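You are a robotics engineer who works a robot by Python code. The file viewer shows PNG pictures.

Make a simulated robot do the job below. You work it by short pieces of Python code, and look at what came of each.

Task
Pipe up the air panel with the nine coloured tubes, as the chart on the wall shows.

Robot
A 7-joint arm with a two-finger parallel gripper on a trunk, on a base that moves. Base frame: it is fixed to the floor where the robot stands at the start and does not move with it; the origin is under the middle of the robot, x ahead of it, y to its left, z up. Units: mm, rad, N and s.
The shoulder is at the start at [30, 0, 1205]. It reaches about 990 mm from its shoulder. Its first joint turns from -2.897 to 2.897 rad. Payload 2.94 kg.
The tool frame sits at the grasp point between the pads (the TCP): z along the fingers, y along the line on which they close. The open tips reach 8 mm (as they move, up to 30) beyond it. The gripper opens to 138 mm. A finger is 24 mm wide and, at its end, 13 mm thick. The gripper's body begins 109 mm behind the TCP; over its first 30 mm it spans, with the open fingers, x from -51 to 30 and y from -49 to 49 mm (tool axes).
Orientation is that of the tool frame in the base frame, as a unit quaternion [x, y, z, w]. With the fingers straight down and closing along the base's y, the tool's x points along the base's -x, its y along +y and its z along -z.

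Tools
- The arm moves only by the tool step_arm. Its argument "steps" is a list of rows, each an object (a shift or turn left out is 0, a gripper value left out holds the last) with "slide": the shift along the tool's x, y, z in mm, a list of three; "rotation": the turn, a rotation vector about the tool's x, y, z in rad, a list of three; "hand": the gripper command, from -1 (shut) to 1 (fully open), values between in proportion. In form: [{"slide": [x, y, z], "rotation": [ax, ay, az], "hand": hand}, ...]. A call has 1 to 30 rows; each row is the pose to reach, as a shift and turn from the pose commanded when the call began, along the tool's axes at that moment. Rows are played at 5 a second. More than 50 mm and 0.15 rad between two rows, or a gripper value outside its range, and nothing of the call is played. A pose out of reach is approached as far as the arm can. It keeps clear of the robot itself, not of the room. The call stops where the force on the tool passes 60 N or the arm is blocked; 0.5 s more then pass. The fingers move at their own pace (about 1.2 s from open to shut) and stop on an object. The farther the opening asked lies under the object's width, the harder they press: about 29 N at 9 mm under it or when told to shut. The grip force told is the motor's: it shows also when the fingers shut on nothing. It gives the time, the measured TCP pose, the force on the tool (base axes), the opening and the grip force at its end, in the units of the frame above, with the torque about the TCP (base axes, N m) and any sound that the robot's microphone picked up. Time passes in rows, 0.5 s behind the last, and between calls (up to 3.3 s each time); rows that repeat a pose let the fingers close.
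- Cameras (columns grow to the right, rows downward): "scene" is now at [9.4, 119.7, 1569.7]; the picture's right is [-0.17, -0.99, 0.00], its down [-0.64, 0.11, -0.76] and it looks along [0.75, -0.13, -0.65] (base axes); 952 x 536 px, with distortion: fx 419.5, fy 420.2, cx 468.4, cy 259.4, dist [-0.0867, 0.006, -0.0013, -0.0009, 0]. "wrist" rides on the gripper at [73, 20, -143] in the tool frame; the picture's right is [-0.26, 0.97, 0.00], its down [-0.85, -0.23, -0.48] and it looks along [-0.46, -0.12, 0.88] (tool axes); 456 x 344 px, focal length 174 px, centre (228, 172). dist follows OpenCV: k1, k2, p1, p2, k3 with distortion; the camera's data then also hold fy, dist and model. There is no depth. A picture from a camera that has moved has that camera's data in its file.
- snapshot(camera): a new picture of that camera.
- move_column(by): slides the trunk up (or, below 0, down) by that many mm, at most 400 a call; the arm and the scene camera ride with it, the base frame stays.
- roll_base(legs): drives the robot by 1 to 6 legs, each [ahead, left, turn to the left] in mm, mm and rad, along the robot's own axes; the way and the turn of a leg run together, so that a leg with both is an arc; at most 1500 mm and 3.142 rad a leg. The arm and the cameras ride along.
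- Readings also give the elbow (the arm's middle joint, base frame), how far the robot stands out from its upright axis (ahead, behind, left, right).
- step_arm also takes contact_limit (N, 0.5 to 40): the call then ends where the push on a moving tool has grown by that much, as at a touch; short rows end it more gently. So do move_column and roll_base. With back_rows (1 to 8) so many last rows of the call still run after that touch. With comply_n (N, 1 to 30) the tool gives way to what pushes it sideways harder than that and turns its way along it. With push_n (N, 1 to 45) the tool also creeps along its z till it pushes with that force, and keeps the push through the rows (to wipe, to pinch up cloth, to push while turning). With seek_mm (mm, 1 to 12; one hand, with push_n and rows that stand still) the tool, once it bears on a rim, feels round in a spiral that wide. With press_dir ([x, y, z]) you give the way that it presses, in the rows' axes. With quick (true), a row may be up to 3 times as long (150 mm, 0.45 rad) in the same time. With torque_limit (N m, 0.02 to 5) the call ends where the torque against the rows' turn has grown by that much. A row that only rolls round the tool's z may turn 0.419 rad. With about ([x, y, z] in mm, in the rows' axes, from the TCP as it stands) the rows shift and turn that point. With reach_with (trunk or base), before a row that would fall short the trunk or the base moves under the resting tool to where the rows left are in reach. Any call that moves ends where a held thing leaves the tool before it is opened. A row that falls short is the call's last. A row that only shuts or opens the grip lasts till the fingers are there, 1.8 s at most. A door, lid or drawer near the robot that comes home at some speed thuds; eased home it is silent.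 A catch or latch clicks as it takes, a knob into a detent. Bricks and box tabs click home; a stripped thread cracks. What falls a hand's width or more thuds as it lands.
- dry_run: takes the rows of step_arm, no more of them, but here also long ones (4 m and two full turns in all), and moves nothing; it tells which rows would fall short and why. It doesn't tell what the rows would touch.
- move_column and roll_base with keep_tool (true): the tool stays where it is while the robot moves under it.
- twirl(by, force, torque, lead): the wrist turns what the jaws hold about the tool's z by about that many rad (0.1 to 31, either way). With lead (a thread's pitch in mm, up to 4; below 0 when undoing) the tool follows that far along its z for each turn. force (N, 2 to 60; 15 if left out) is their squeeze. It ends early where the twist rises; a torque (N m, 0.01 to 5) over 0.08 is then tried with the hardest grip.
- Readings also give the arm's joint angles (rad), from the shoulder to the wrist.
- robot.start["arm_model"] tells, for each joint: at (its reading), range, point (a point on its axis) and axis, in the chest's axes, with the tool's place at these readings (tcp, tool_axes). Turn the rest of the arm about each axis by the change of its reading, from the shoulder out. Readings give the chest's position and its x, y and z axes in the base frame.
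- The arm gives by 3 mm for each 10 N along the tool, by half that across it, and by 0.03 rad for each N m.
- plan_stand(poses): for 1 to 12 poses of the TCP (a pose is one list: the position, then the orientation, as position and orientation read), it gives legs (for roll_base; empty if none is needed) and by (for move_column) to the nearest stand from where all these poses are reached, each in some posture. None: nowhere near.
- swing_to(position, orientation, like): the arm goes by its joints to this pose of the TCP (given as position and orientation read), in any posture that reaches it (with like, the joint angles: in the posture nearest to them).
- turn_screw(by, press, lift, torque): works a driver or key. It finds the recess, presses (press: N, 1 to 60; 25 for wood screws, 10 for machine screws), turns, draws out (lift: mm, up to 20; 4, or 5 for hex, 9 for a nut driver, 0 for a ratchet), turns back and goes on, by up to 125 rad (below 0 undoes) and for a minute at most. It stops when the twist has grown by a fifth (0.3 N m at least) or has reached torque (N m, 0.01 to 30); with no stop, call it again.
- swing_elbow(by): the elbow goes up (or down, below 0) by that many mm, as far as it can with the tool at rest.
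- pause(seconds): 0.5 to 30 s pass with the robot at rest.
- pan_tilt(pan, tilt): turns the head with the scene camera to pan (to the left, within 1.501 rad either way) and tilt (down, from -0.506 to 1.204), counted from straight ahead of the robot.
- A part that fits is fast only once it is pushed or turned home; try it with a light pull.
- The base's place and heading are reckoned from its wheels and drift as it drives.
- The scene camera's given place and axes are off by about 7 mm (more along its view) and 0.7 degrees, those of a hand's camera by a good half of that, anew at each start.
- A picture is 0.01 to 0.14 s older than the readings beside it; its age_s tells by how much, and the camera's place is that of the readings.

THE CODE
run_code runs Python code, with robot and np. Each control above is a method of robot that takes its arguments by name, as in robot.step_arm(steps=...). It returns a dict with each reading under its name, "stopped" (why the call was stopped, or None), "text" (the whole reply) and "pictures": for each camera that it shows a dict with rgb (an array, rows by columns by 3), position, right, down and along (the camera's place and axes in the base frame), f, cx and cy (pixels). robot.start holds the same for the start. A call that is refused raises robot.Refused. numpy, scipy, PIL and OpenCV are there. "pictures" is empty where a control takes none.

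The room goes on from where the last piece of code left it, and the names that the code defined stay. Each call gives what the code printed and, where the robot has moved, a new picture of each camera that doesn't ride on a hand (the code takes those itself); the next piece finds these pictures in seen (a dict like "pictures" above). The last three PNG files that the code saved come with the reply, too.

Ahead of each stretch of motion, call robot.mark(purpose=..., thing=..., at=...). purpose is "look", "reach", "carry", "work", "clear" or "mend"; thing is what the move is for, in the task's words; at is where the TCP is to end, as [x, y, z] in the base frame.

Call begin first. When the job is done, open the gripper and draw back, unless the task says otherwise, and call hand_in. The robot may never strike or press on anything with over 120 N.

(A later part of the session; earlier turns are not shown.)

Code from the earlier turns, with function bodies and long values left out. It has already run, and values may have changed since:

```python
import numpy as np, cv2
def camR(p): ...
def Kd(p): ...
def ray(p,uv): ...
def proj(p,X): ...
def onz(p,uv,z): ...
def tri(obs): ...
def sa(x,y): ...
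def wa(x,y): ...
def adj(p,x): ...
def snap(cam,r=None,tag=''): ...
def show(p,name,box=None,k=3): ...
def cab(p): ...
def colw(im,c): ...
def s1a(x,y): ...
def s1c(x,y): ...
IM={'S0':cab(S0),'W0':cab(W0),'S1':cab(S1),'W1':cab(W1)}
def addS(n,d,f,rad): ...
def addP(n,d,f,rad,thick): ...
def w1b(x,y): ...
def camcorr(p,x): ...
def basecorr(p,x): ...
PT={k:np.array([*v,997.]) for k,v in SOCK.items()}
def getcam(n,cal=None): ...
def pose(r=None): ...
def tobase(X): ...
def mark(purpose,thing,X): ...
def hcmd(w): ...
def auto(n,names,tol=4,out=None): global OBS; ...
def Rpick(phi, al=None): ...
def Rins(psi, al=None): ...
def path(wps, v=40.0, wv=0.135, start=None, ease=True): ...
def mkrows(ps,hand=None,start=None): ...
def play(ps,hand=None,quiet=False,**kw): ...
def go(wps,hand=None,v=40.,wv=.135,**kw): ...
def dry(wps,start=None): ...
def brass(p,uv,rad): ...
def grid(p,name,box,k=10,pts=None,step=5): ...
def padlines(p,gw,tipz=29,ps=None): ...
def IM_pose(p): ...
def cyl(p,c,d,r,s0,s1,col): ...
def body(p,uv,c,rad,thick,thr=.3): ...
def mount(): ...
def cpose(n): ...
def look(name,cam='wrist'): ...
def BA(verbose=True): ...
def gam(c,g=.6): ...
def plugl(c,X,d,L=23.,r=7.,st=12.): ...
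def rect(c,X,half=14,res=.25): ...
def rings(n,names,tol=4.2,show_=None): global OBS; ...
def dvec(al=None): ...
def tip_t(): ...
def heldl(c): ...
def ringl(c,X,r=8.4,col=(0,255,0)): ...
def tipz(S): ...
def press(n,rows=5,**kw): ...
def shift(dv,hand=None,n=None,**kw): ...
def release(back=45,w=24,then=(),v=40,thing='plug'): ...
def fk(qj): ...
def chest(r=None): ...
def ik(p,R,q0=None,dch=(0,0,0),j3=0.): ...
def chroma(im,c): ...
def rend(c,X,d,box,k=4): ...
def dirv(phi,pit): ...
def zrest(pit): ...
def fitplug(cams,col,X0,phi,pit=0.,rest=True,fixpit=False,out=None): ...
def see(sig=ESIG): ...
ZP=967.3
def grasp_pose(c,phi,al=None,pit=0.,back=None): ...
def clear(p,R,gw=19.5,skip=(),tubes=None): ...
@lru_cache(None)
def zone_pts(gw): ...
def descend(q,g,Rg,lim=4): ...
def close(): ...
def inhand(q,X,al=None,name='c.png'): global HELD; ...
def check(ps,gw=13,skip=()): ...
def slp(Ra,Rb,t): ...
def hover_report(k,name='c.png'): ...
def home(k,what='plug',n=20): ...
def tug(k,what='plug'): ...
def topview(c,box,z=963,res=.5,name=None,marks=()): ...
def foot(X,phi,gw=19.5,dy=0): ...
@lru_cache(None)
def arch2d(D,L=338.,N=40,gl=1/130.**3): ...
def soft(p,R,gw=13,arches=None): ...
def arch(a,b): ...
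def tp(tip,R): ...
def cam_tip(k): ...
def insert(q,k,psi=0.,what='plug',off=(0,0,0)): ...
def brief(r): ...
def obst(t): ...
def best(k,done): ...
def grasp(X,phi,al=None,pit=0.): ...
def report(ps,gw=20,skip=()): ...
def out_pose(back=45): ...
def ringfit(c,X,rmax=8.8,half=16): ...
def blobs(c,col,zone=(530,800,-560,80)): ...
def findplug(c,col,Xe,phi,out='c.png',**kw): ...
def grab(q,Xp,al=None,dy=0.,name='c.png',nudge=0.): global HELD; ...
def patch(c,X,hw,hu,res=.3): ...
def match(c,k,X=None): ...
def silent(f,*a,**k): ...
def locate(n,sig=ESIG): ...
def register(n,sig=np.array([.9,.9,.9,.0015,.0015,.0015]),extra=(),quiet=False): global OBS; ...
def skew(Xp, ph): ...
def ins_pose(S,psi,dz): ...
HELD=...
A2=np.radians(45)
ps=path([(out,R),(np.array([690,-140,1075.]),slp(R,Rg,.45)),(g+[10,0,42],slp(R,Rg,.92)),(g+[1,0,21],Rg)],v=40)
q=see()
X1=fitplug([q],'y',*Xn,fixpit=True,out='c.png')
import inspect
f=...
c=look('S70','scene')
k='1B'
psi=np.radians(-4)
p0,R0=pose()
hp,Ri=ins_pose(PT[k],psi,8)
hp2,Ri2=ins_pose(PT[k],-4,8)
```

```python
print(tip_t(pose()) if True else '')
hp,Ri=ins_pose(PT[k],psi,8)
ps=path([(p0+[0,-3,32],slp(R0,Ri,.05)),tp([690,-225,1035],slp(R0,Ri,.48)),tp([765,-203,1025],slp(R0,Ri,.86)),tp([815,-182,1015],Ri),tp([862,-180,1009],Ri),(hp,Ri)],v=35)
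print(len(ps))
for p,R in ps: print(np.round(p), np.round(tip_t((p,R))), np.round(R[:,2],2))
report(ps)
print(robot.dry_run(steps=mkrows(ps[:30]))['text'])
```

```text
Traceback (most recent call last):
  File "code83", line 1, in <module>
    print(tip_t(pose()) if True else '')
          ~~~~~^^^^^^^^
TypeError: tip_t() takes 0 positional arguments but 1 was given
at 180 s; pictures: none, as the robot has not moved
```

```python
print(tip_t())
hp,Ri=ins_pose(PT[k],psi,8)
ps=path([(p0+[0,-3,32],slp(R0,Ri,.05)),tp([690,-225,1035],slp(R0,Ri,.48)),tp([765,-203,1025],slp(R0,Ri,.86)),tp([815,-182,1015],Ri),tp([862,-180,1009],Ri),(hp,Ri)],v=35)
print(len(ps))
for p,R in ps: print(np.round(p), np.round(p+R@tip_t()), np.round(R[:,2],2))
report(ps)
print(robot.dry_run(steps=mkrows(ps[:30]))['text'])
```

```text
[13.6  0.  46.2]
18
[ 606. -159. 1012.] [ 605. -118.  987.] [ 0.   0.7 -0.7]
[ 608. -166. 1032.] [ 606. -127. 1004.] [ 0.   0.6 -0.8]
[ 617. -180. 1047.] [ 615. -144. 1015.] [ 0.   0.6 -0.8]
[ 631. -199. 1059.] [ 629. -166. 1024.] [ 0.1  0.5 -0.9]
[ 648. -218. 1068.] [ 646. -188. 1031.] [ 0.1  0.4 -0.9]
[ 666. -235. 1075.] [ 665. -208. 1034.] [ 0.1  0.3 -0.9]
[ 682. -245. 1078.] [ 682. -222. 1036.] [ 0.2  0.3 -0.9]
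[ 695. -245. 1078.] [ 697. -226. 1034.] [ 0.2  0.2 -0.9]
[ 705. -242. 1078.] [ 709. -226. 1032.] [ 0.3  0.1 -0.9]
[ 714. -235. 1076.] [ 721. -223. 1030.] [ 0.4  0.1 -0.9]
[ 724. -226. 1075.] [ 734. -217. 1028.] [ 0.4  0.1 -0.9]
[ 736. -216. 1073.] [ 748. -210. 1027.] [ 0.5  0.  -0.9]
[ 749. -206. 1070.] [ 766. -203. 1025.] [ 0.6 -0.  -0.8]
[ 768. -191. 1064.] [ 787. -191. 1020.] [ 0.6 -0.  -0.8]
[ 792. -180. 1057.] [ 815. -182. 1015.] [ 0.7 -0.1 -0.7]
[ 829. -179. 1053.] [ 852. -180. 1010.] [ 0.7 -0.1 -0.7]
[ 858. -178. 1048.] [ 881. -180. 1006.] [ 0.7 -0.1 -0.7]
[ 873. -179. 1045.] [ 896. -180. 1003.] [ 0.7 -0.1 -0.7]
  clear {'tip': (14.0, 'P'), 'finger': (12.2, 'P'), 'body': (92.7, 'top'), 'cam': (102.1, 'top'), 'wrist': (142.5, 'top')}
  soft [192, 192, 187, 179, 163, 148, 133, 120, 109, 99, 89, 80, 70, 52, 29, 12, 0, 0]
every row is in reach
at 180 s; pictures: scene
```

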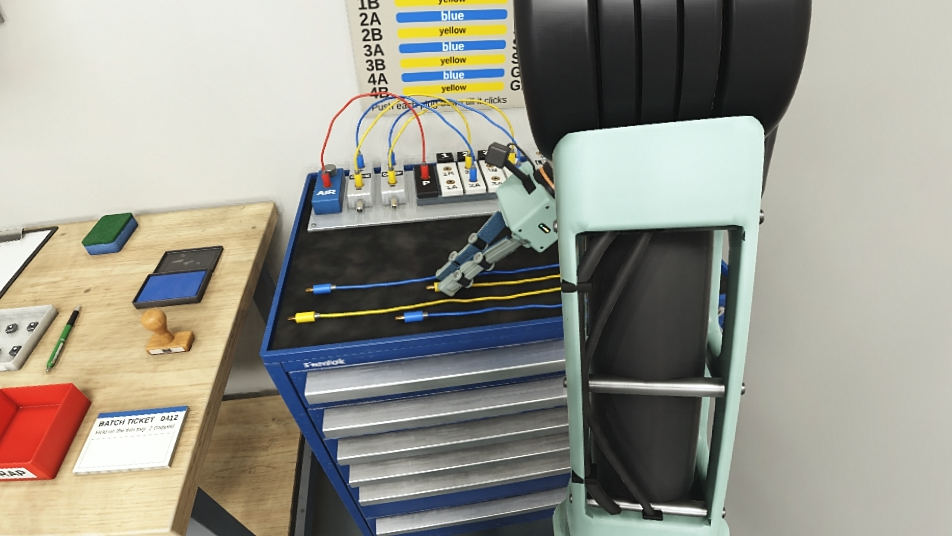

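```python
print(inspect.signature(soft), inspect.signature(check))
for pd in (-25,-15,-10,-4,0,5,10):
    for dz in (8,-11.5):
        hp_,Ri_=ins_pose(PT['1B'],np.radians(pd),dz)
        print(pd,dz,{a:round(b) for a,b in soft(hp_,Ri_).items()}, check([(hp_,Ri_)]))
```

```text
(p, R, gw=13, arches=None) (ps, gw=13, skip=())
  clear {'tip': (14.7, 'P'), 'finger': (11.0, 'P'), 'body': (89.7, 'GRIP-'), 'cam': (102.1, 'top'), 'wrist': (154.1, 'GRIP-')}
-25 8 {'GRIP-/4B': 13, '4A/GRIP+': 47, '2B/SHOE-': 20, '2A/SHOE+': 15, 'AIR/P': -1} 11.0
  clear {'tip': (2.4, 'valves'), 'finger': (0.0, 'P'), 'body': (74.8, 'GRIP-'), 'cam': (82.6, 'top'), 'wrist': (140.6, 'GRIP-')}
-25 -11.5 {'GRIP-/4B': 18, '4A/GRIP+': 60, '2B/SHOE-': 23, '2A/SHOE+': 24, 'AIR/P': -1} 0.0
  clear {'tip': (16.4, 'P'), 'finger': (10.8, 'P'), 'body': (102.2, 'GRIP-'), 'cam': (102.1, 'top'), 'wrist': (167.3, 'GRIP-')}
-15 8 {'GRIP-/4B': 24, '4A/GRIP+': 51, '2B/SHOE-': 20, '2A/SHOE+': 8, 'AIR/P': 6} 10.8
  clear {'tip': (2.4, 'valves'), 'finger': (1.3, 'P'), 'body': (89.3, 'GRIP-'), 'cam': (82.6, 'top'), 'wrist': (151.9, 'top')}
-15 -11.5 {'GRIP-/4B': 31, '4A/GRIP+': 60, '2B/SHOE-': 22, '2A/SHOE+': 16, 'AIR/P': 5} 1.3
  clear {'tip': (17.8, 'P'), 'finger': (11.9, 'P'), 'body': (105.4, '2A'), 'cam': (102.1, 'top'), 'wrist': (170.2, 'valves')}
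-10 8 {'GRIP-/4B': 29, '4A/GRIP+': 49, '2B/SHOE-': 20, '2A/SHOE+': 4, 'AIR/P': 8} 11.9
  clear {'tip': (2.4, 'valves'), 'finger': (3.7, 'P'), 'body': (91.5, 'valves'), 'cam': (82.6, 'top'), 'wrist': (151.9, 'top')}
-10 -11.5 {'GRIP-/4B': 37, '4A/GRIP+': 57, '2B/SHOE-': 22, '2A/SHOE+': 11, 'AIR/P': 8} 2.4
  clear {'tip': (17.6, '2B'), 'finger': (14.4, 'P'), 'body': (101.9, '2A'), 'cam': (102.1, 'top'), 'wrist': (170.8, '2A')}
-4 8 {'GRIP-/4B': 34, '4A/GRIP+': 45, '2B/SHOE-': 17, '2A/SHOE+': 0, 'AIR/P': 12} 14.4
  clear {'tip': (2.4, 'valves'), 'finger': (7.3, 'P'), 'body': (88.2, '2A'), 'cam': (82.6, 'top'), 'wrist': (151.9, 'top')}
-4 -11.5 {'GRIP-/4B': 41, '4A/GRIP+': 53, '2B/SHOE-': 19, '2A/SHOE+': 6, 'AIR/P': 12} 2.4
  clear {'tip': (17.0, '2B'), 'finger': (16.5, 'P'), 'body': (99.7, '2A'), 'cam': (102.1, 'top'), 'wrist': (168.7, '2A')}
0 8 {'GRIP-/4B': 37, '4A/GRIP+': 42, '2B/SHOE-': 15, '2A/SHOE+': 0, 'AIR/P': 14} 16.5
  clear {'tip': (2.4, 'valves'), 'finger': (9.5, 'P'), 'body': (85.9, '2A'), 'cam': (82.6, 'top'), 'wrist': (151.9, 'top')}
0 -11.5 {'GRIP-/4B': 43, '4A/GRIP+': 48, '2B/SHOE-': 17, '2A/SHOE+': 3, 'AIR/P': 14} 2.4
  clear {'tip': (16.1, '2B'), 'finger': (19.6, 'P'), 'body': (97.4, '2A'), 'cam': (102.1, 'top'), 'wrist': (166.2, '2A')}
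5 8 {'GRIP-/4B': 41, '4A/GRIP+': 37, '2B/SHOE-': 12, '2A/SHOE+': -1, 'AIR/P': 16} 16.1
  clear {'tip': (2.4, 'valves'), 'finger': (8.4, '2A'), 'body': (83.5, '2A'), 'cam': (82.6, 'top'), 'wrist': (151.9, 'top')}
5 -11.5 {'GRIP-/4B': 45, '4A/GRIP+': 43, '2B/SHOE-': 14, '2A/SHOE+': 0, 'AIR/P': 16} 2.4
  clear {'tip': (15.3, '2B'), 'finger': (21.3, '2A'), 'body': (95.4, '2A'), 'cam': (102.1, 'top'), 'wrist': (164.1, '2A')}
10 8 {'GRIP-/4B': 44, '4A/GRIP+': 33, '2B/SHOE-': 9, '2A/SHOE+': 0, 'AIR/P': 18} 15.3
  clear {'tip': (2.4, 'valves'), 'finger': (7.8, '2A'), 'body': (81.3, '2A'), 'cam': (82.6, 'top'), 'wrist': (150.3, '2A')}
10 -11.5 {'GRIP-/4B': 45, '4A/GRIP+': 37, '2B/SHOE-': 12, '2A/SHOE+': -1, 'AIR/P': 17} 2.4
at 180 s; pictures: none, as the robot has not moved
```

```python
psi=np.radians(-7)
hp,Ri=ins_pose(PT[k],psi,8)
ps=path([(p0+[0,-3,32],slp(R0,Ri,.05)),tp([690,-225,1035],slp(R0,Ri,.48)),tp([765,-201,1025],slp(R0,Ri,.86)),tp([815,-179,1014],Ri),tp([862,-177,1008],Ri),(hp,Ri)],v=35)
report(ps)
mark('carry','yellow tube to 1B',hp)
play(ps,0)
q=hover_report(k)
show(q,'b.png',k=3)
```

```text
clear {'tip': (11.8, 'P'), 'finger': (11.1, 'P'), 'body': (92.5, 'top'), 'cam': (102.1, 'top'), 'wrist': (142.4, 'top')}
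  soft [192, 193, 187, 180, 163, 148, 133, 120, 109, 99, 89, 80, 70, 53, 31, 14, 4, 0]
t 183.8 p [ 873.5 -177.3 1043.5] F [-0.3  0.6  0.4] grip 12.8 29.0 j [-0.58, 0.37, -0.55, 1.65, 0.0, 0.41, 0.27] stop  []
  loc W71 shift [-0.6 -0.1 -0.3] rms 0.1 ['1A', '1B', '3A', 'LIFT-', 'LIFT+', 'STOP-', 'SHOE_t', 'GRIP_t', 'GRIP_m', 'P_t', '1A_t', '2A_t', '3A_t', '4A_t', 'LIFT_m', 'LIFT_p'] bad []
  tip-socket [ 0.8 -0.8  5.5] axis [  -0.7   -0.2 -100. ]
at 184 s; pictures: scene, c.png, b.png
```

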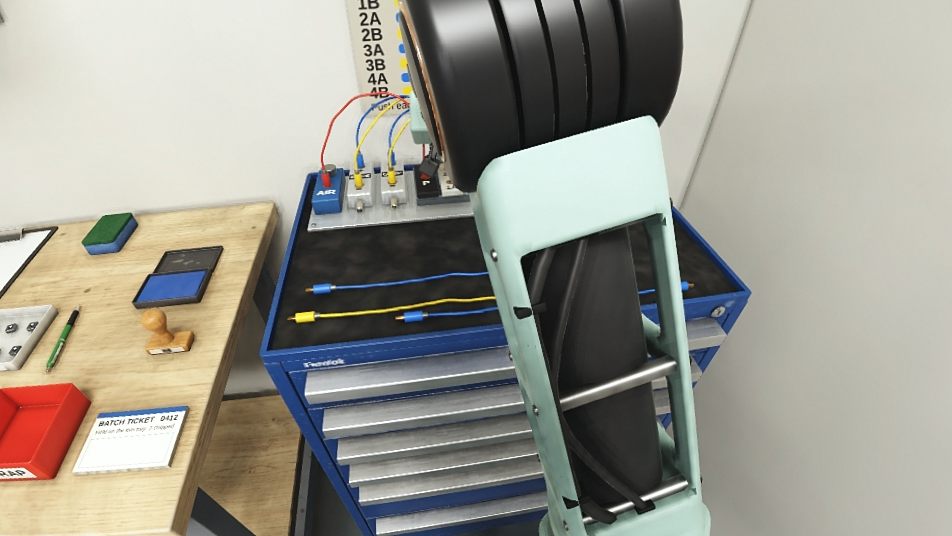

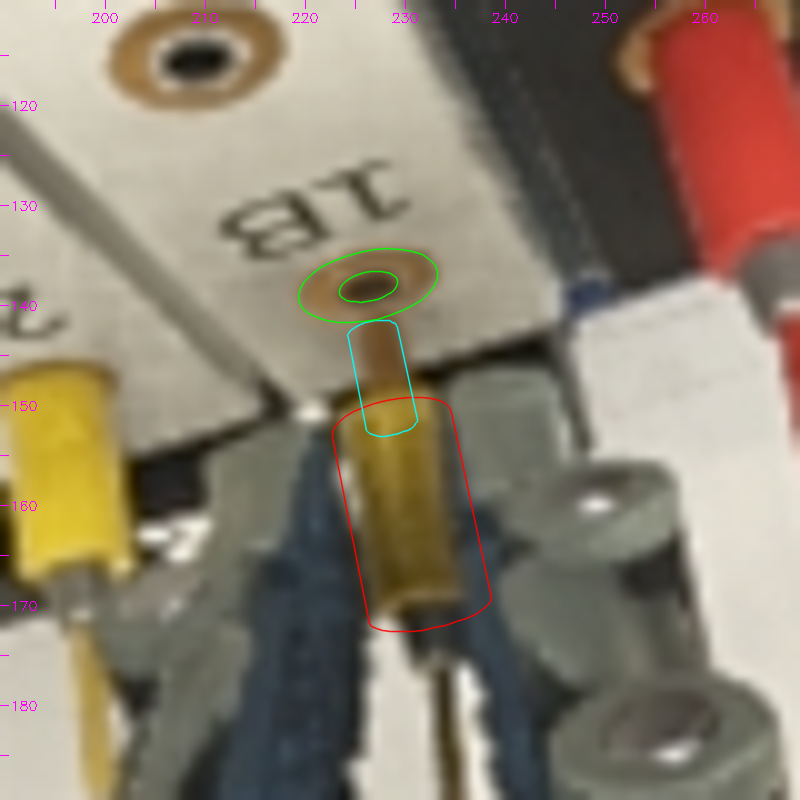

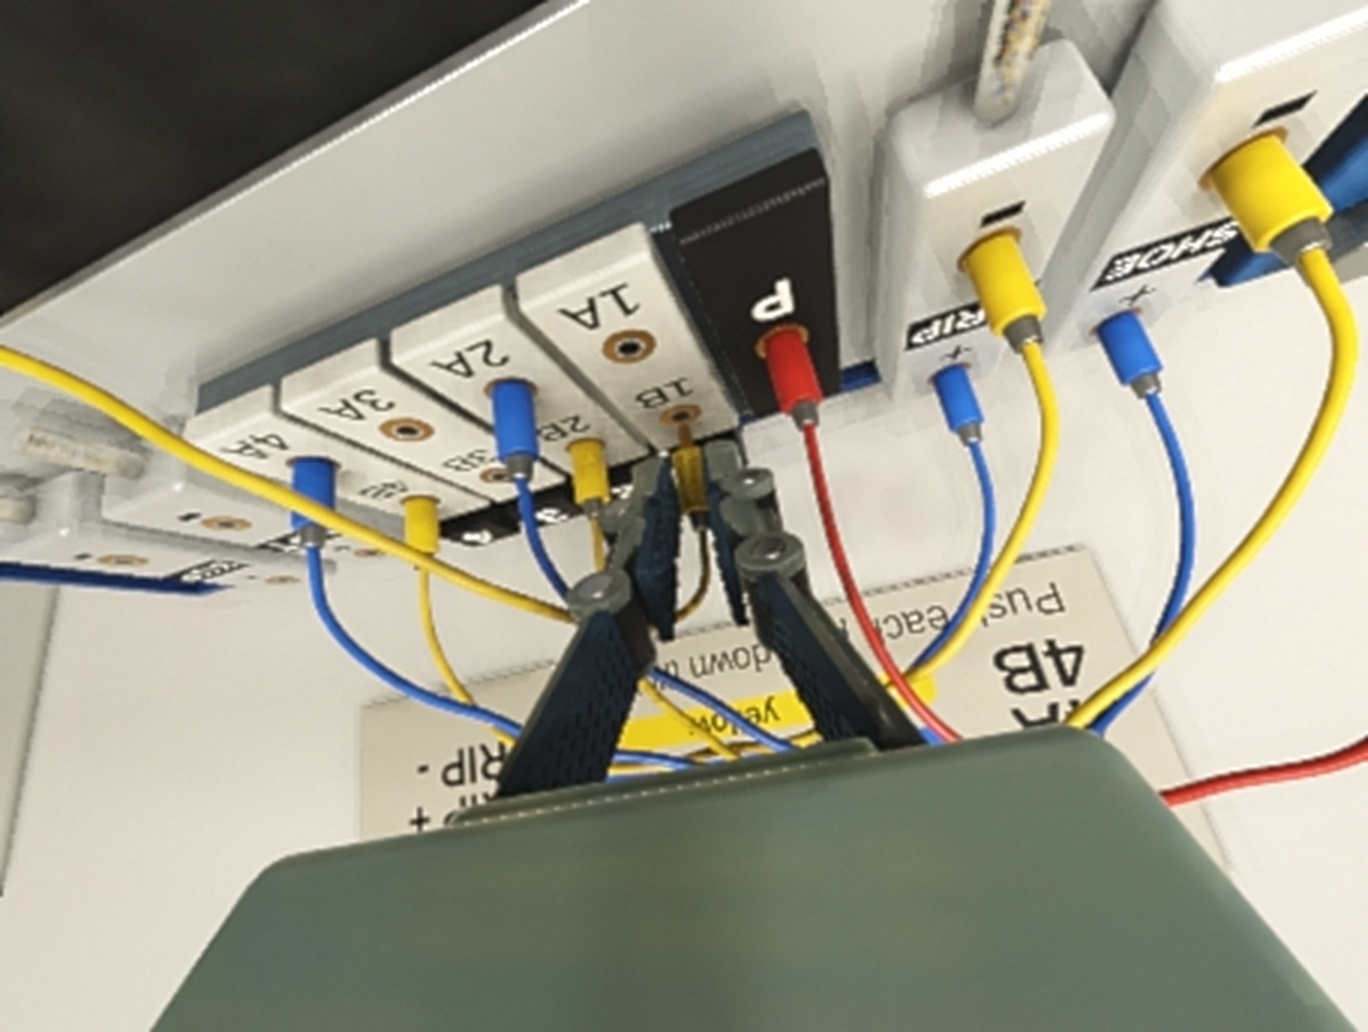

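```python
HELD['c']=HELD['c']+1.6*HELD['d']
r=insert(q,k,psi,'yellow plug')
q=see(); show(q,'b.png',box=(150,90,310,210),k=7)
```

```text
t 184.9 p [ 872.5 -176.5 1033.9] F [-1.6 -1.8  4.6] grip 12.8 28.9 j [-0.61, 0.38, -0.57, 1.69, -0.01, 0.36, 0.29] stop  []
  loc W72 shift [0.5 0.5 0.3] rms 0.13 ['1A', '1B', '3A', 'LIFT-', 'SHOE_t', 'GRIP_m', 'P_t', '1A_t', '2A_t', '3A_t', '4A_t', 'LIFT_m'] bad []
  cam tip [-0.3 -0.2 -5.7]  reading [-0.2  0.7 -4.9]
t 186.7 p [ 871.7 -176.8 1026.4] F [-1.5 -2.1 20.7] grip 12.8 29.0 j [-0.61, 0.39, -0.57, 1.72, -0.01, 0.3, 0.3] stop  ['mean force: [-1.04, -2.38, 13.48]', 'heard: snap']
  tip [  0.2   0.6 -11.8]
t 187.5 p [ 872.6 -176.3 1026.8] F [-1.1 -2.2 -9.5] grip 12.8 29.1 j [-0.59, 0.39, -0.55, 1.68, -0.0, 0.38, 0.29] stop  []
  tip [ -0.9   0.9 -12.4] Fz -9.5
HOLDS
  loc W73 shift [ 0.1  2.4 -0.6] rms 0.11 ['1A', '3A', 'LIFT-', 'SHOE_t', 'GRIP_m', 'P_t', '1A_t', '2A_t', '3A_t', '4A_t', 'LIFT_m'] bad []
at 188 s; pictures: scene, b.png
```

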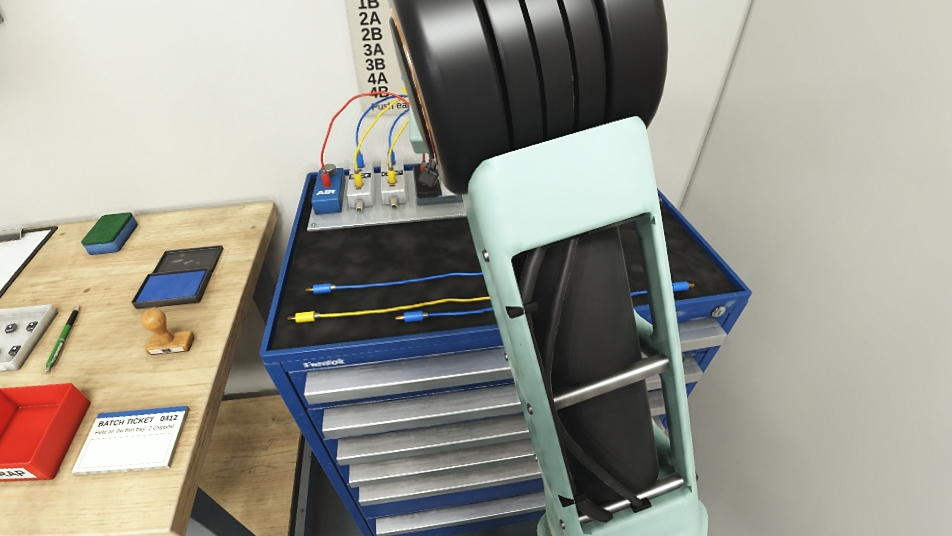

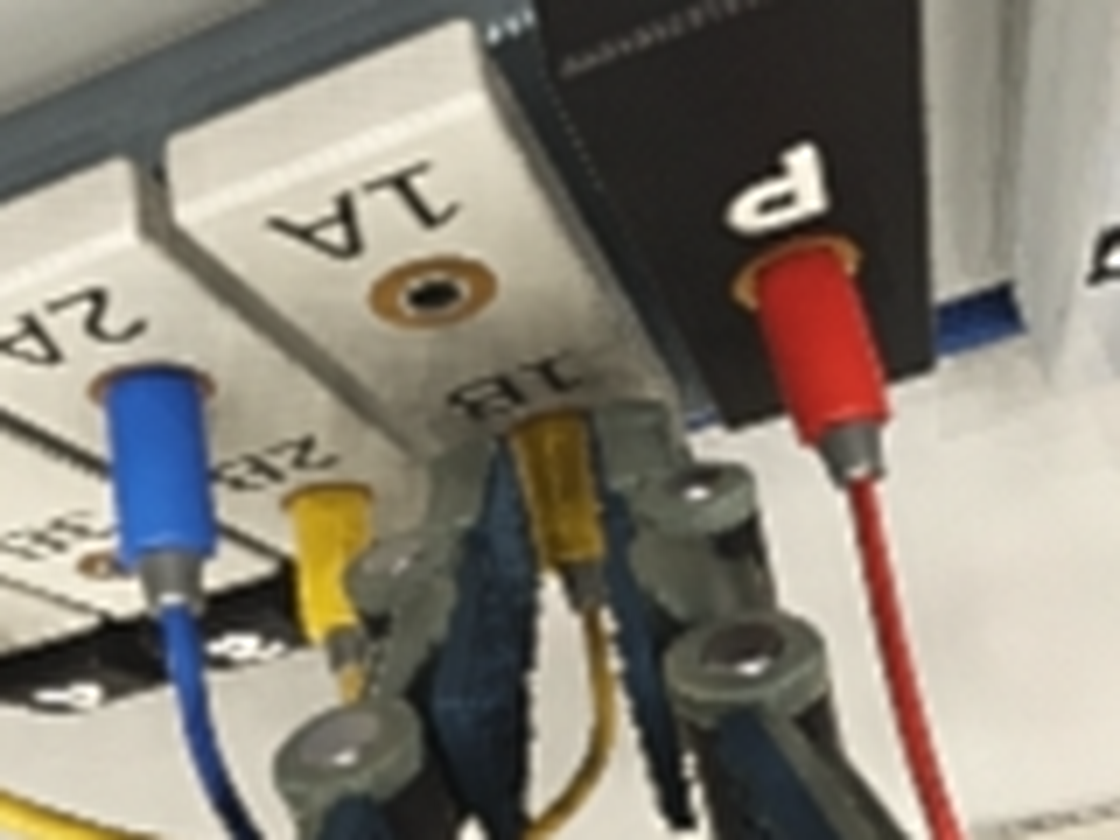

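```python
Xe=np.array([695,-410,ZP]); phe=np.radians(-132)
A3=np.radians(47)
g,Rg=grasp(Xe,phe,al=A3)
p,R=pose()
print(g,Rg)
ps=path([(p+[-55,3,22],R),(np.array([760,-195,1100.]),slp(R,Rg,.2)),(np.array([730,-290,1130.]),slp(R,Rg,.62)),(g+[0,0,65],Rg)],v=40)
for a,b in ps: print(np.round(a), np.round(b[:,2],2), np.round(b[:,0],2))
report(ps)
print(robot.dry_run(steps=mkrows(ps[:30]))['text'])
print(ik(g,Rg))
print(ik(g+[0,0,65],Rg))
```

```text
[ 707.5 -396.1  989.2] [[-0.5 -0.7 -0.5]
 [-0.5  0.7 -0.5]
 [ 0.7  0.  -0.7]]
[ 849. -174. 1035.] [ 0.7 -0.1 -0.7] [-0.7  0.1 -0.7]
[ 813. -173. 1051.] [ 0.7 -0.1 -0.7] [-0.7  0.1 -0.7]
[ 785. -180. 1075.] [ 0.6 -0.1 -0.8] [-0.8  0.  -0.6]
[ 764. -191. 1096.] [ 0.5 -0.1 -0.9] [-0.9 -0.1 -0.5]
[ 754. -204. 1106.] [ 0.4 -0.1 -0.9] [-0.9 -0.1 -0.4]
[ 747. -220. 1115.] [ 0.3 -0.1 -0.9] [-0.9 -0.2 -0.3]
[ 742. -238. 1122.] [ 0.2 -0.1 -1. ] [-0.9 -0.3 -0.1]
[ 737. -259. 1127.] [ 0.1 -0.2 -1. ] [-0.9 -0.3 -0. ]
[ 733. -280. 1130.] [-0.  -0.2 -1. ] [-0.9 -0.4  0.1]
[ 727. -300. 1129.] [-0.1 -0.3 -1. ] [-0.9 -0.5  0.2]
[ 722. -321. 1120.] [-0.2 -0.3 -0.9] [-0.8 -0.5  0.4]
[ 718. -344. 1105.] [-0.3 -0.4 -0.9] [-0.7 -0.5  0.5]
[ 713. -367. 1084.] [-0.4 -0.4 -0.8] [-0.6 -0.5  0.6]
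[ 709. -386. 1065.] [-0.4 -0.5 -0.8] [-0.5 -0.5  0.7]
[ 708. -396. 1054.] [-0.5 -0.5 -0.7] [-0.5 -0.5  0.7]
  clear {'tip': (10.9, 'valves'), 'finger': (14.4, '2A'), 'body': (85.7, '4A'), 'cam': (92.5, 'top'), 'wrist': (57.7, 'wall')}
  soft [10, 21, 37, 58, 71, 83, 92, 95, 102, 111, 118, 100, 80, 67, 58]
every row is in reach
([0.05, 0.78, -0.0, 1.05, -0.57, 1.8, -0.87], 0.0)
([0.05, 0.76, -0.0, 0.9, -0.6, 1.94, -0.97], 0.0)
at 188 s; pictures: scene
```

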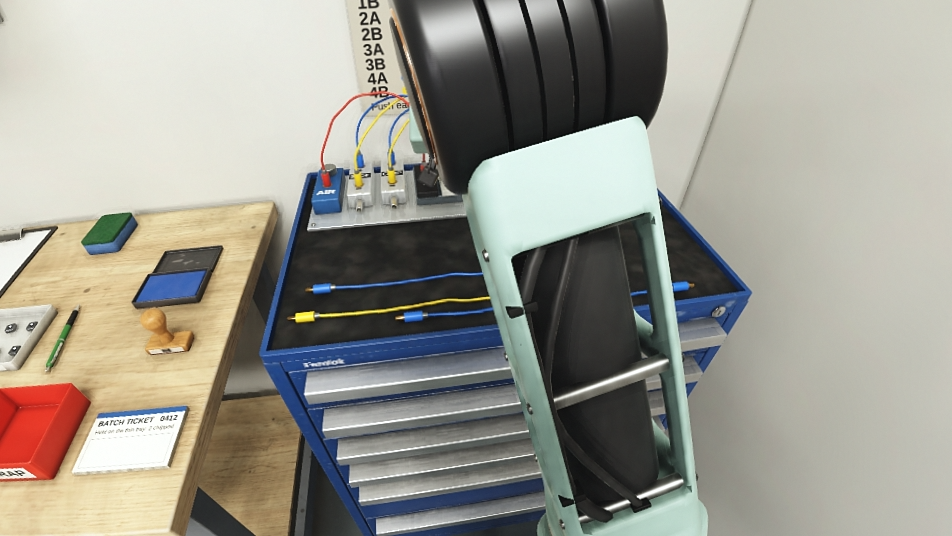

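```python
release(thing='yellow plug in 1B',w=21)
mark('reach','free end of the yellow tube',g)
ps=path([(p+[-55,3,22],R),(np.array([760,-195,1100.]),slp(R,Rg,.2)),(np.array([730,-290,1130.]),slp(R,Rg,.62)),(g+[0,0,60],Rg)],v=40)
play(ps,20.5)
q=see(); show(q,'b.png',k=3)
```

```text
t 192.4 p [ 709.8 -396.8 1049.7] F [ 0.   0.  -0.9] grip 20.8 0.1 j [-0.22, 0.82, -0.61, 0.91, -0.24, 1.84, -1.17] stop  []
  loc W74 shift [ 0.2 -0.4  0.2] rms 0.02 ['STOP-', 'STOP_m'] bad []
at 192 s; pictures: scene, b.png
```

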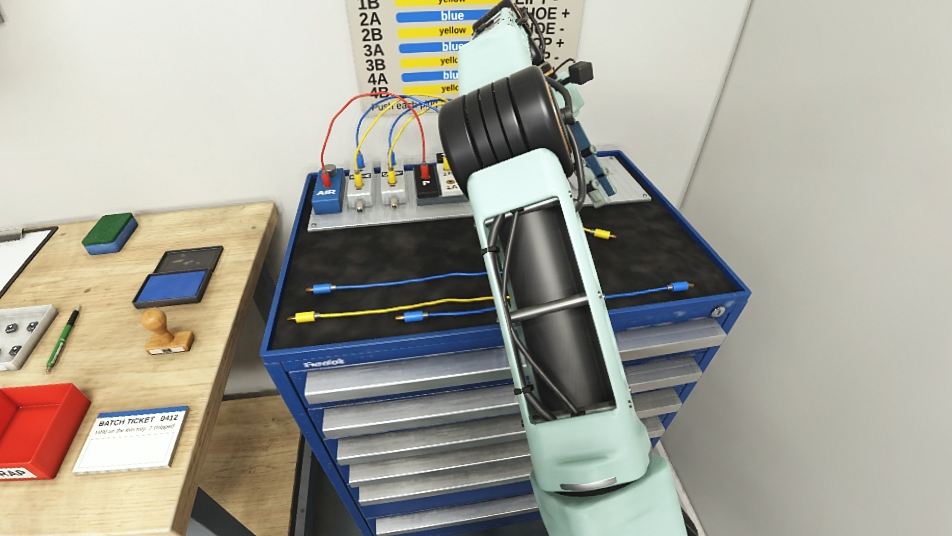

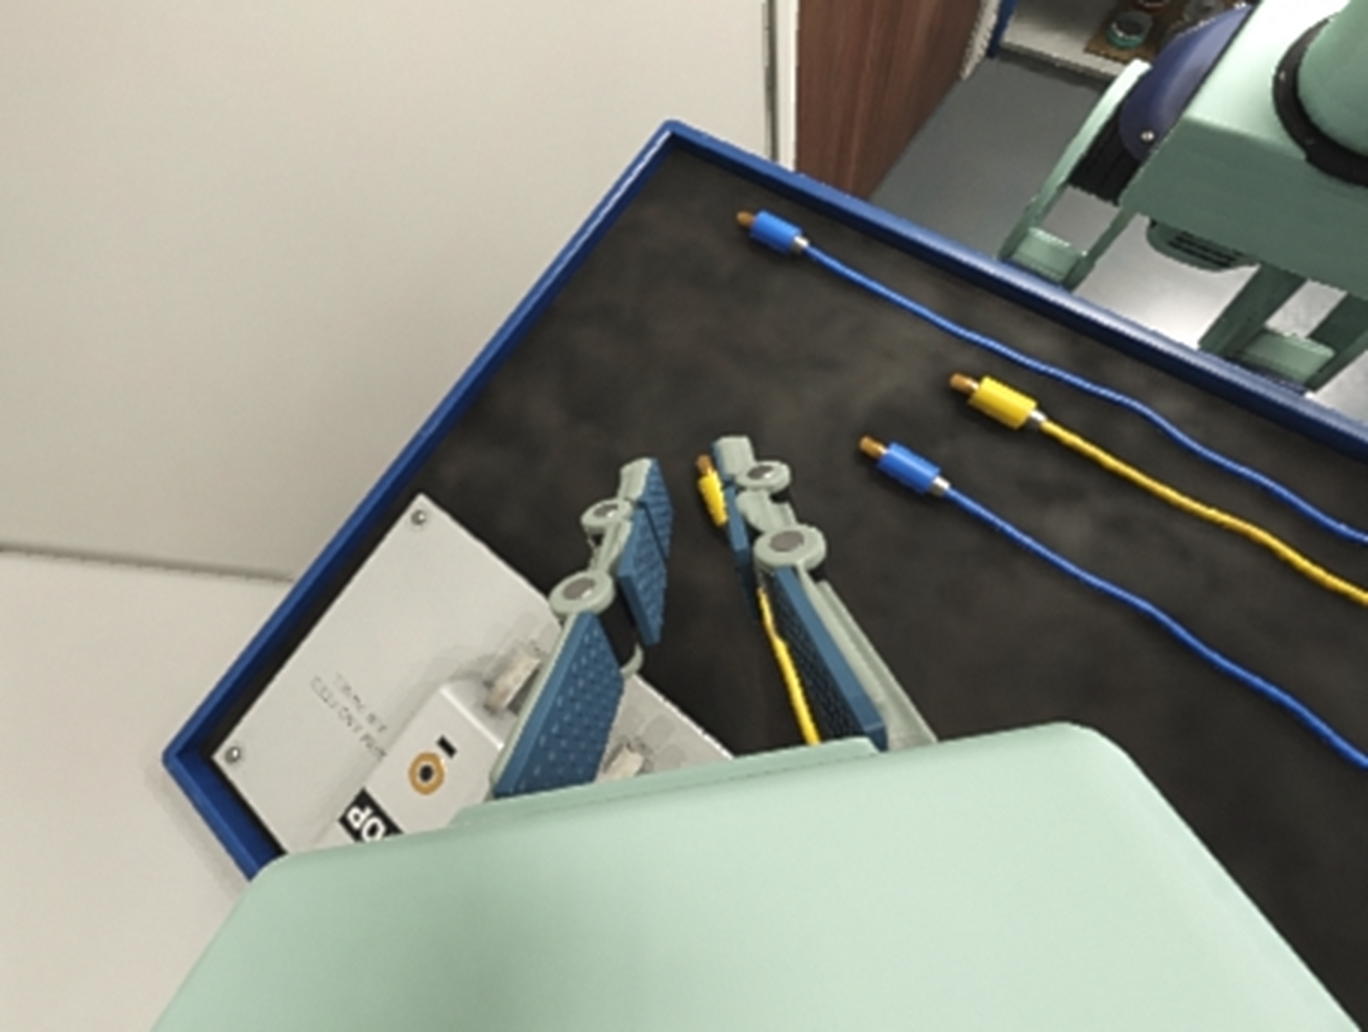

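```python
c=look('S74','scene')
X0=onz(c,np.array([[603,234.]]),ZP) if True else None
print(X0)
X0=np.array(X0).reshape(-1)[:3]
f=fitplug([c],'yellow',X0,np.radians(-125),0.0,fixpit=True,out='a.png'); print(f, np.degrees(f[1]))
```

```text
[ 685.3 -415.5  967.3]
Traceback (most recent call last):
  File "code90", line 5, in <module>
    f=fitplug([c],'yellow',X0,np.radians(-125),0.0,fixpit=True,out='a.png'); print(f, np.degrees(f[1]))
  File "code28", line 45, in fitplug
    x=minimize(cost,x,method='Nelder-Mead',options=dict(xatol=.05,fatol=.02,maxfev=350,initial_simplex=np.vstack([x,x+stp*np.eye(5)]))).x
      ~~~~~~~~^^^^^^^^^^^^^^^^^^^^^^^^^^^^^^^^^^^^^^^^^^^^^^^^^^^^^^^^^^^^^^^^^^^^^^^^^^^^^^^^^^^^^^^^^^^^^^^^^^^^^^^^^^^^^^^^^^^^^^^^^
  File "code28", line 41, in cost
    else: e+=((M-b-tu)**2).sum()+.7*((br-s)**2).sum()
               ~^~
TypeError: unsupported operand type(s) for -: 'NoneType' and 'float'
at 192 s; pictures: none, as the robot has not moved
```

```python
f=fitplug([c],'y',X0,np.radians(-125),0.0,fixpit=True,out='a.png'); print(f, np.degrees(f[1]))
grid(gam(q,0.8),'b.png',(205,135,275,215),10,plugl(q,f[0],dirv(f[1],0)))
```

```text
plug y [ 688.  -413.   967.3] phi -127.1 pitch 0.0 cost 67.7
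(array([ 688. , -413. ,  967.3]), np.float64(-2.2182975894211796), 0.0) -127.09908957787792
at 192 s; pictures: a.png, b.png
```

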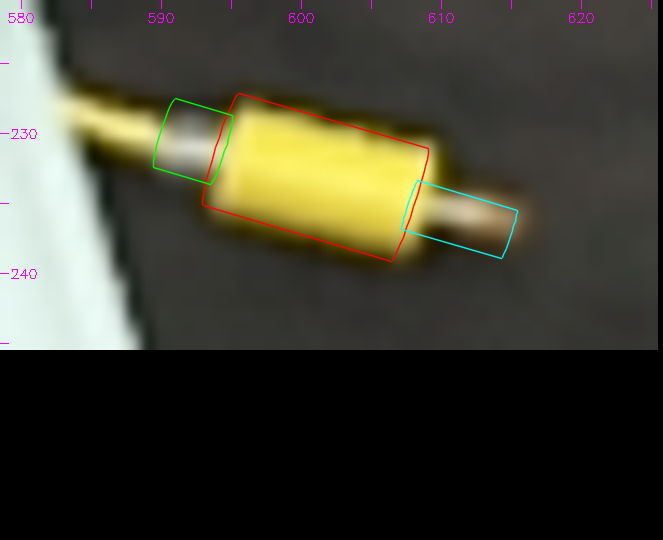

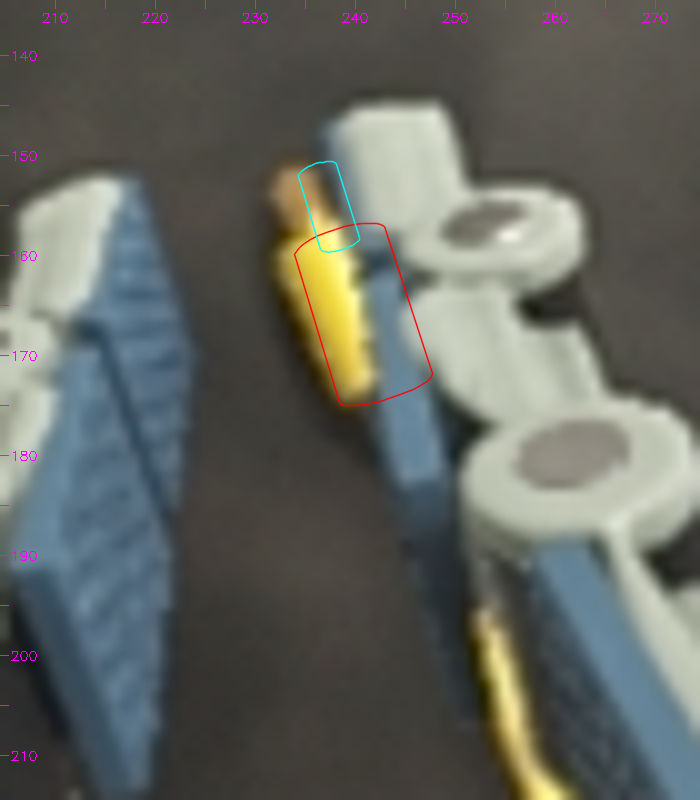

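```python
Xe=np.array([689.2,-413.8,ZP]); phe=np.radians(-123.5)
A3=np.radians(45)
g,Rg=grasp(Xe,phe,al=A3)
print(ik(g,Rg), ik(g+[0,0,21],Rg))
ps=path([(g+[0,0,21],Rg)],v=25); report(ps+[(g,Rg)])
mark('reach','free end of the yellow tube',g)
play(ps,20.5)
q=see()
c=look('S75','scene')
f=fitplug([q],'y',Xe,phe,0.0,fixpit=True,out='b.png'); print(f, np.degrees(f[1]))
f2=fitplug([q,c],'y',Xe,phe,0.0,fixpit=True,out='a.png'); print(f2, np.degrees(f2[1]))
```

```text
([0.02, 0.7, -0.0, 1.22, -0.64, 1.69, -0.92], 0.0) ([0.02, 0.69, -0.0, 1.18, -0.65, 1.73, -0.95], 0.0)
  clear {'tip': (106.9, 'cylR'), 'finger': (14.3, 'top'), 'body': (46.4, 'valves'), 'cam': (130.4, '4A'), 'wrist': (56.9, '4A')}
  soft [43, 28, 16]
t 193.2 p [ 698.5 -398.2 1009.2] F [ 0.7 -0.4 -0.5] grip 20.8 0.1 j [-0.32, 0.75, -0.6, 1.19, -0.33, 1.62, -1.16] stop  []
  loc W75 shift [ 0.5  0.8 -0.5] rms 0.08 ['STOP-', 'STOP+', 'STOP_t', 'STOP_m', 'STOP_p'] bad []
plug y [ 688.4 -413.7  967.3] phi -121.8 pitch 0.0 cost 164.7
(array([ 688.4, -413.7,  967.3]), np.float64(-2.125876993059246), 0.0) -121.80377946625698
plug y [ 688.  -413.8  967.3] phi -121.8 pitch 0.0 cost 278.2
(array([ 688. , -413.8,  967.3]), np.float64(-2.126054538107656), 0.0) -121.81395204820434
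at 193 s; pictures: scene, b.png, a.png
```

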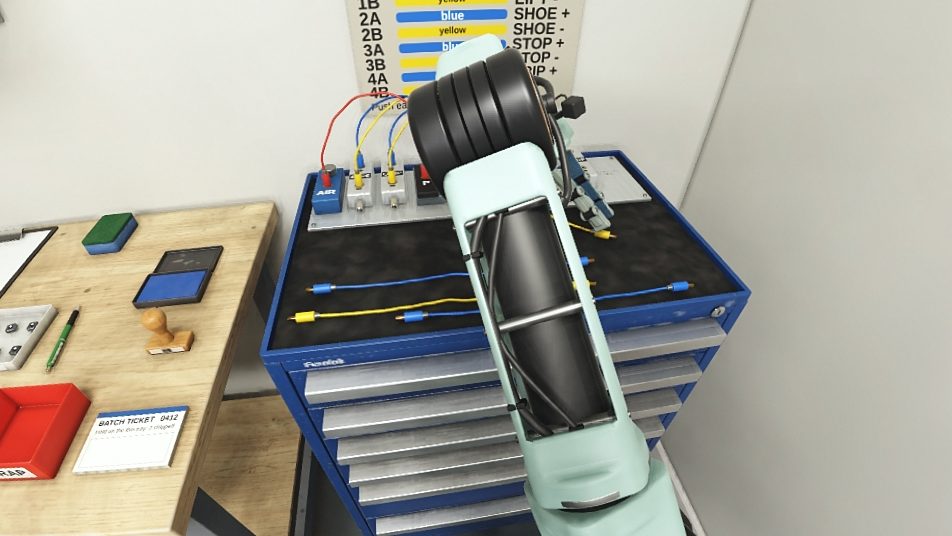

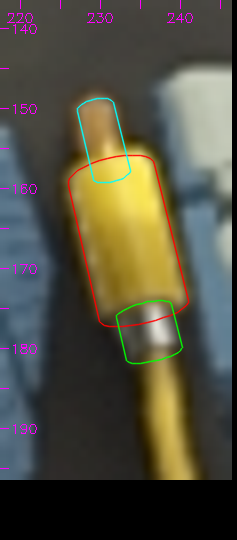

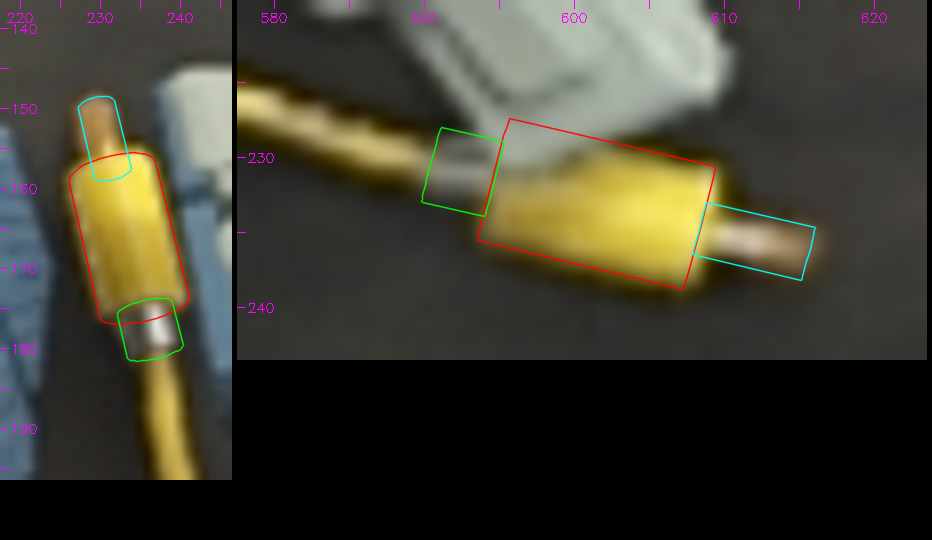

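```python
r=grab(q,f,al=A3,name='b.png')
print(HELD)
k='LIFT-'; psi=0.0
p0,R0=pose()
hp,Ri=ins_pose(PT[k],psi,8)
ps=path([(p0+[0,0,32],slp(R0,Ri,.05)),tp([735,-405,1035],slp(R0,Ri,.58)),tp([822,-380,1022],Ri),(hp,Ri)],v=35)
for a,b in ps: print(np.round(a), np.round(a+b@tip_t()), np.round(b[:,2],2))
report(ps)
print(robot.dry_run(steps=mkrows(ps[:30]))['text'])
for pd in (-10,0,10,20):
    hp_,Ri_=ins_pose(PT[k],np.radians(pd),-11.5); print(pd,ik(hp_,Ri_),{a:round(b) for a,b in soft(hp_,Ri_).items()})
```

```text
t 194.5 p [ 699.9 -397.   989.3] F [-0.4  0.7 -0.9] grip 20.8 0.1 j [-0.32, 0.76, -0.59, 1.24, -0.32, 1.56, -1.14] stop  []
  off [1.5 0.4 0.9]
t 195.7 p [ 699.8 -397.2  989.3] F [ 0.1 -0.4  0.5] grip 13.0 28.4 j [-0.32, 0.75, -0.59, 1.24, -0.32, 1.56, -1.14] stop  ['mean force: [0.16, -0.15, -0.05]']
  loc W76 shift [ 0.3  0.7 -0.4] rms 0.07 ['STOP-', 'STOP+', 'STOP_t', 'STOP_m', 'STOP_p'] bad []
  in hand d,h,y 19.5 -21.0 2.1
  h used -22.7
GRIPPED
{'c': array([-1.8,  0. , 30.3]), 'd': array([0.7, 0. , 0.7])}
[ 700. -397. 1013.] [ 677. -433.  988.] [-0.4 -0.6 -0.7]
[ 701. -397. 1033.] [ 678. -430. 1004.] [-0.3 -0.5 -0.8]
[ 704. -397. 1048.] [ 683. -426. 1014.] [-0.2 -0.4 -0.9]
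[ 709. -396. 1060.] [ 691. -422. 1023.] [-0.2 -0.4 -0.9]
[ 716. -395. 1070.] [ 701. -418. 1029.] [-0.1 -0.3 -0.9]
[ 724. -395. 1077.] [ 712. -413. 1033.] [ 0.  -0.2 -1. ]
[ 732. -393. 1081.] [ 724. -409. 1035.] [ 0.1 -0.2 -1. ]
[ 740. -392. 1082.] [ 737. -404. 1035.] [ 0.2 -0.1 -1. ]
[ 748. -391. 1082.] [ 750. -400. 1033.] [ 0.3 -0.1 -0.9]
[ 757. -389. 1079.] [ 764. -395. 1031.] [ 0.4 -0.1 -0.9]
[ 768. -386. 1076.] [ 780. -390. 1029.] [ 0.5 -0.  -0.8]
[ 781. -383. 1072.] [ 799. -385. 1026.] [ 0.6 -0.  -0.8]
[ 799. -380. 1066.] [ 821. -380. 1022.] [ 0.7  0.  -0.7]
[ 823. -377. 1055.] [ 846. -377. 1011.] [ 0.7  0.  -0.7]
[ 839. -375. 1047.] [ 861. -375. 1003.] [ 0.7  0.  -0.7]
  clear {'tip': (23.4, 'cylR'), 'finger': (38.1, 'top'), 'body': (66.3, '4A'), 'cam': (103.8, 'top'), 'wrist': (89.1, '4A')}
  soft [40, 72, 92, 111, 127, 139, 128, 116, 104, 92, 80, 67, 55, 45, 37]
every row is in reach
-10 ([0.24, 0.27, -0.0, 1.78, 0.15, 0.31, -0.19], 0.0) {'GRIP-/4B': 56, '4A/GRIP+': 34, '2B/SHOE-': 128, '2A/SHOE+': 117, 'AIR/P': 201}
0 ([0.32, 0.29, 0.0, 1.76, 0.6, 0.4, -0.79], 0.0) {'GRIP-/4B': 56, '4A/GRIP+': 38, '2B/SHOE-': 131, '2A/SHOE+': 122, 'AIR/P': 210}
10 ([0.39, 0.33, 0.0, 1.7, 0.8, 0.56, -1.14], 0.0) {'GRIP-/4B': 57, '4A/GRIP+': 42, '2B/SHOE-': 135, '2A/SHOE+': 125, 'AIR/P': 213}
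20 ([0.45, 0.39, 0.0, 1.61, 0.86, 0.73, -1.34], 0.0) {'GRIP-/4B': 59, '4A/GRIP+': 46, '2B/SHOE-': 136, '2A/SHOE+': 129, 'AIR/P': 217}
at 196 s; pictures: scene, b.png
```

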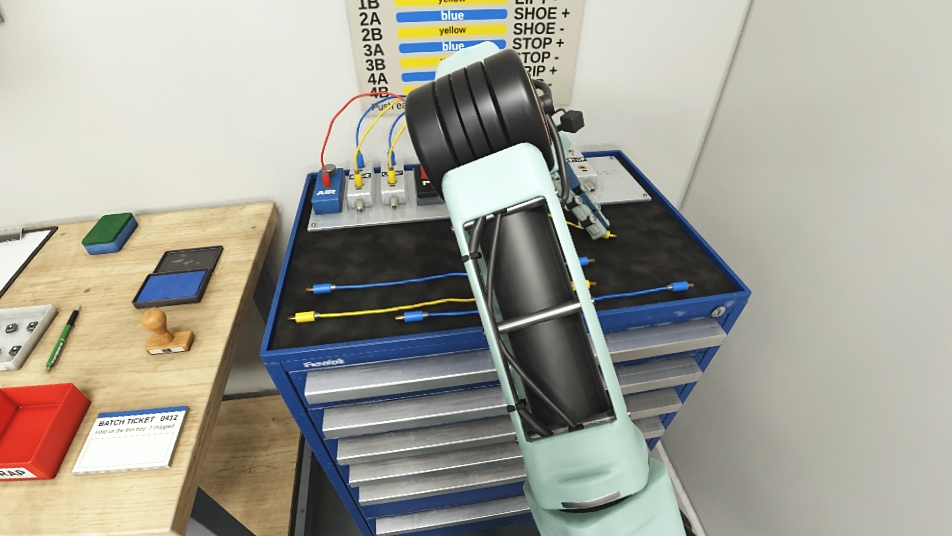

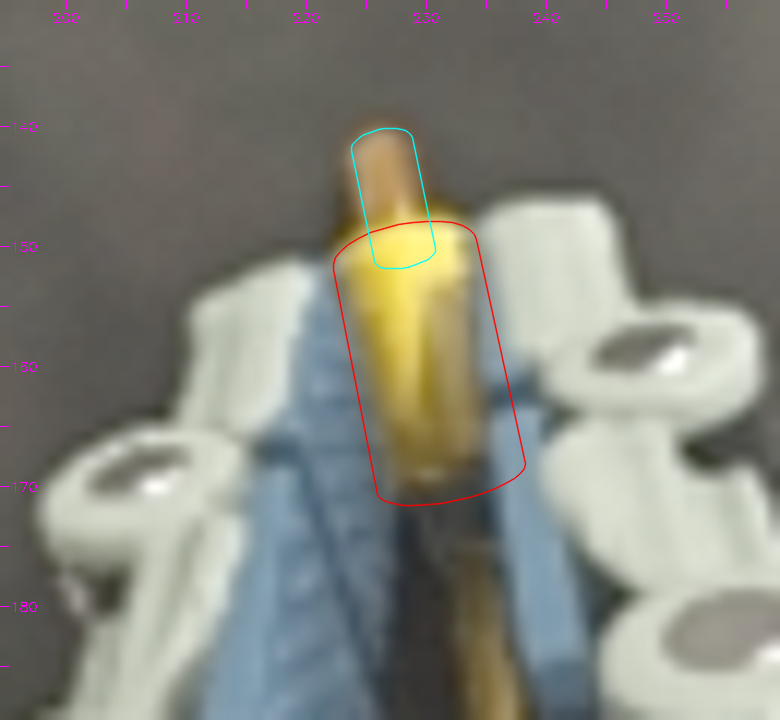

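```python
mark('carry','yellow tube to LIFT -',hp)
play(ps,0)
q=hover_report(k)
show(q,'b.png',k=3)
```

```text
t 199.2 p [ 837.4 -373.7 1047.9] F [-0.4 -0.1  0.1] grip 13.0 29.2 j [-0.04, 0.29, -0.44, 1.73, 0.81, 0.51, -0.93] stop  []
  loc W77 shift [ 0.6 -1.  -0.2] rms 0.12 ['1A', '3A', '3B', 'LIFT-', 'STOP-', 'STOP+', '2A_t', '3A_t', '4A_t', '3B_t', 'STOP_t', 'LIFT_m', 'STOP_m', 'STOP_p'] bad []
  tip-socket [ 0.  -0.4  7.8] axis [   0.5   -0.3 -100. ]
at 199 s; pictures: scene, c.png, b.png
```

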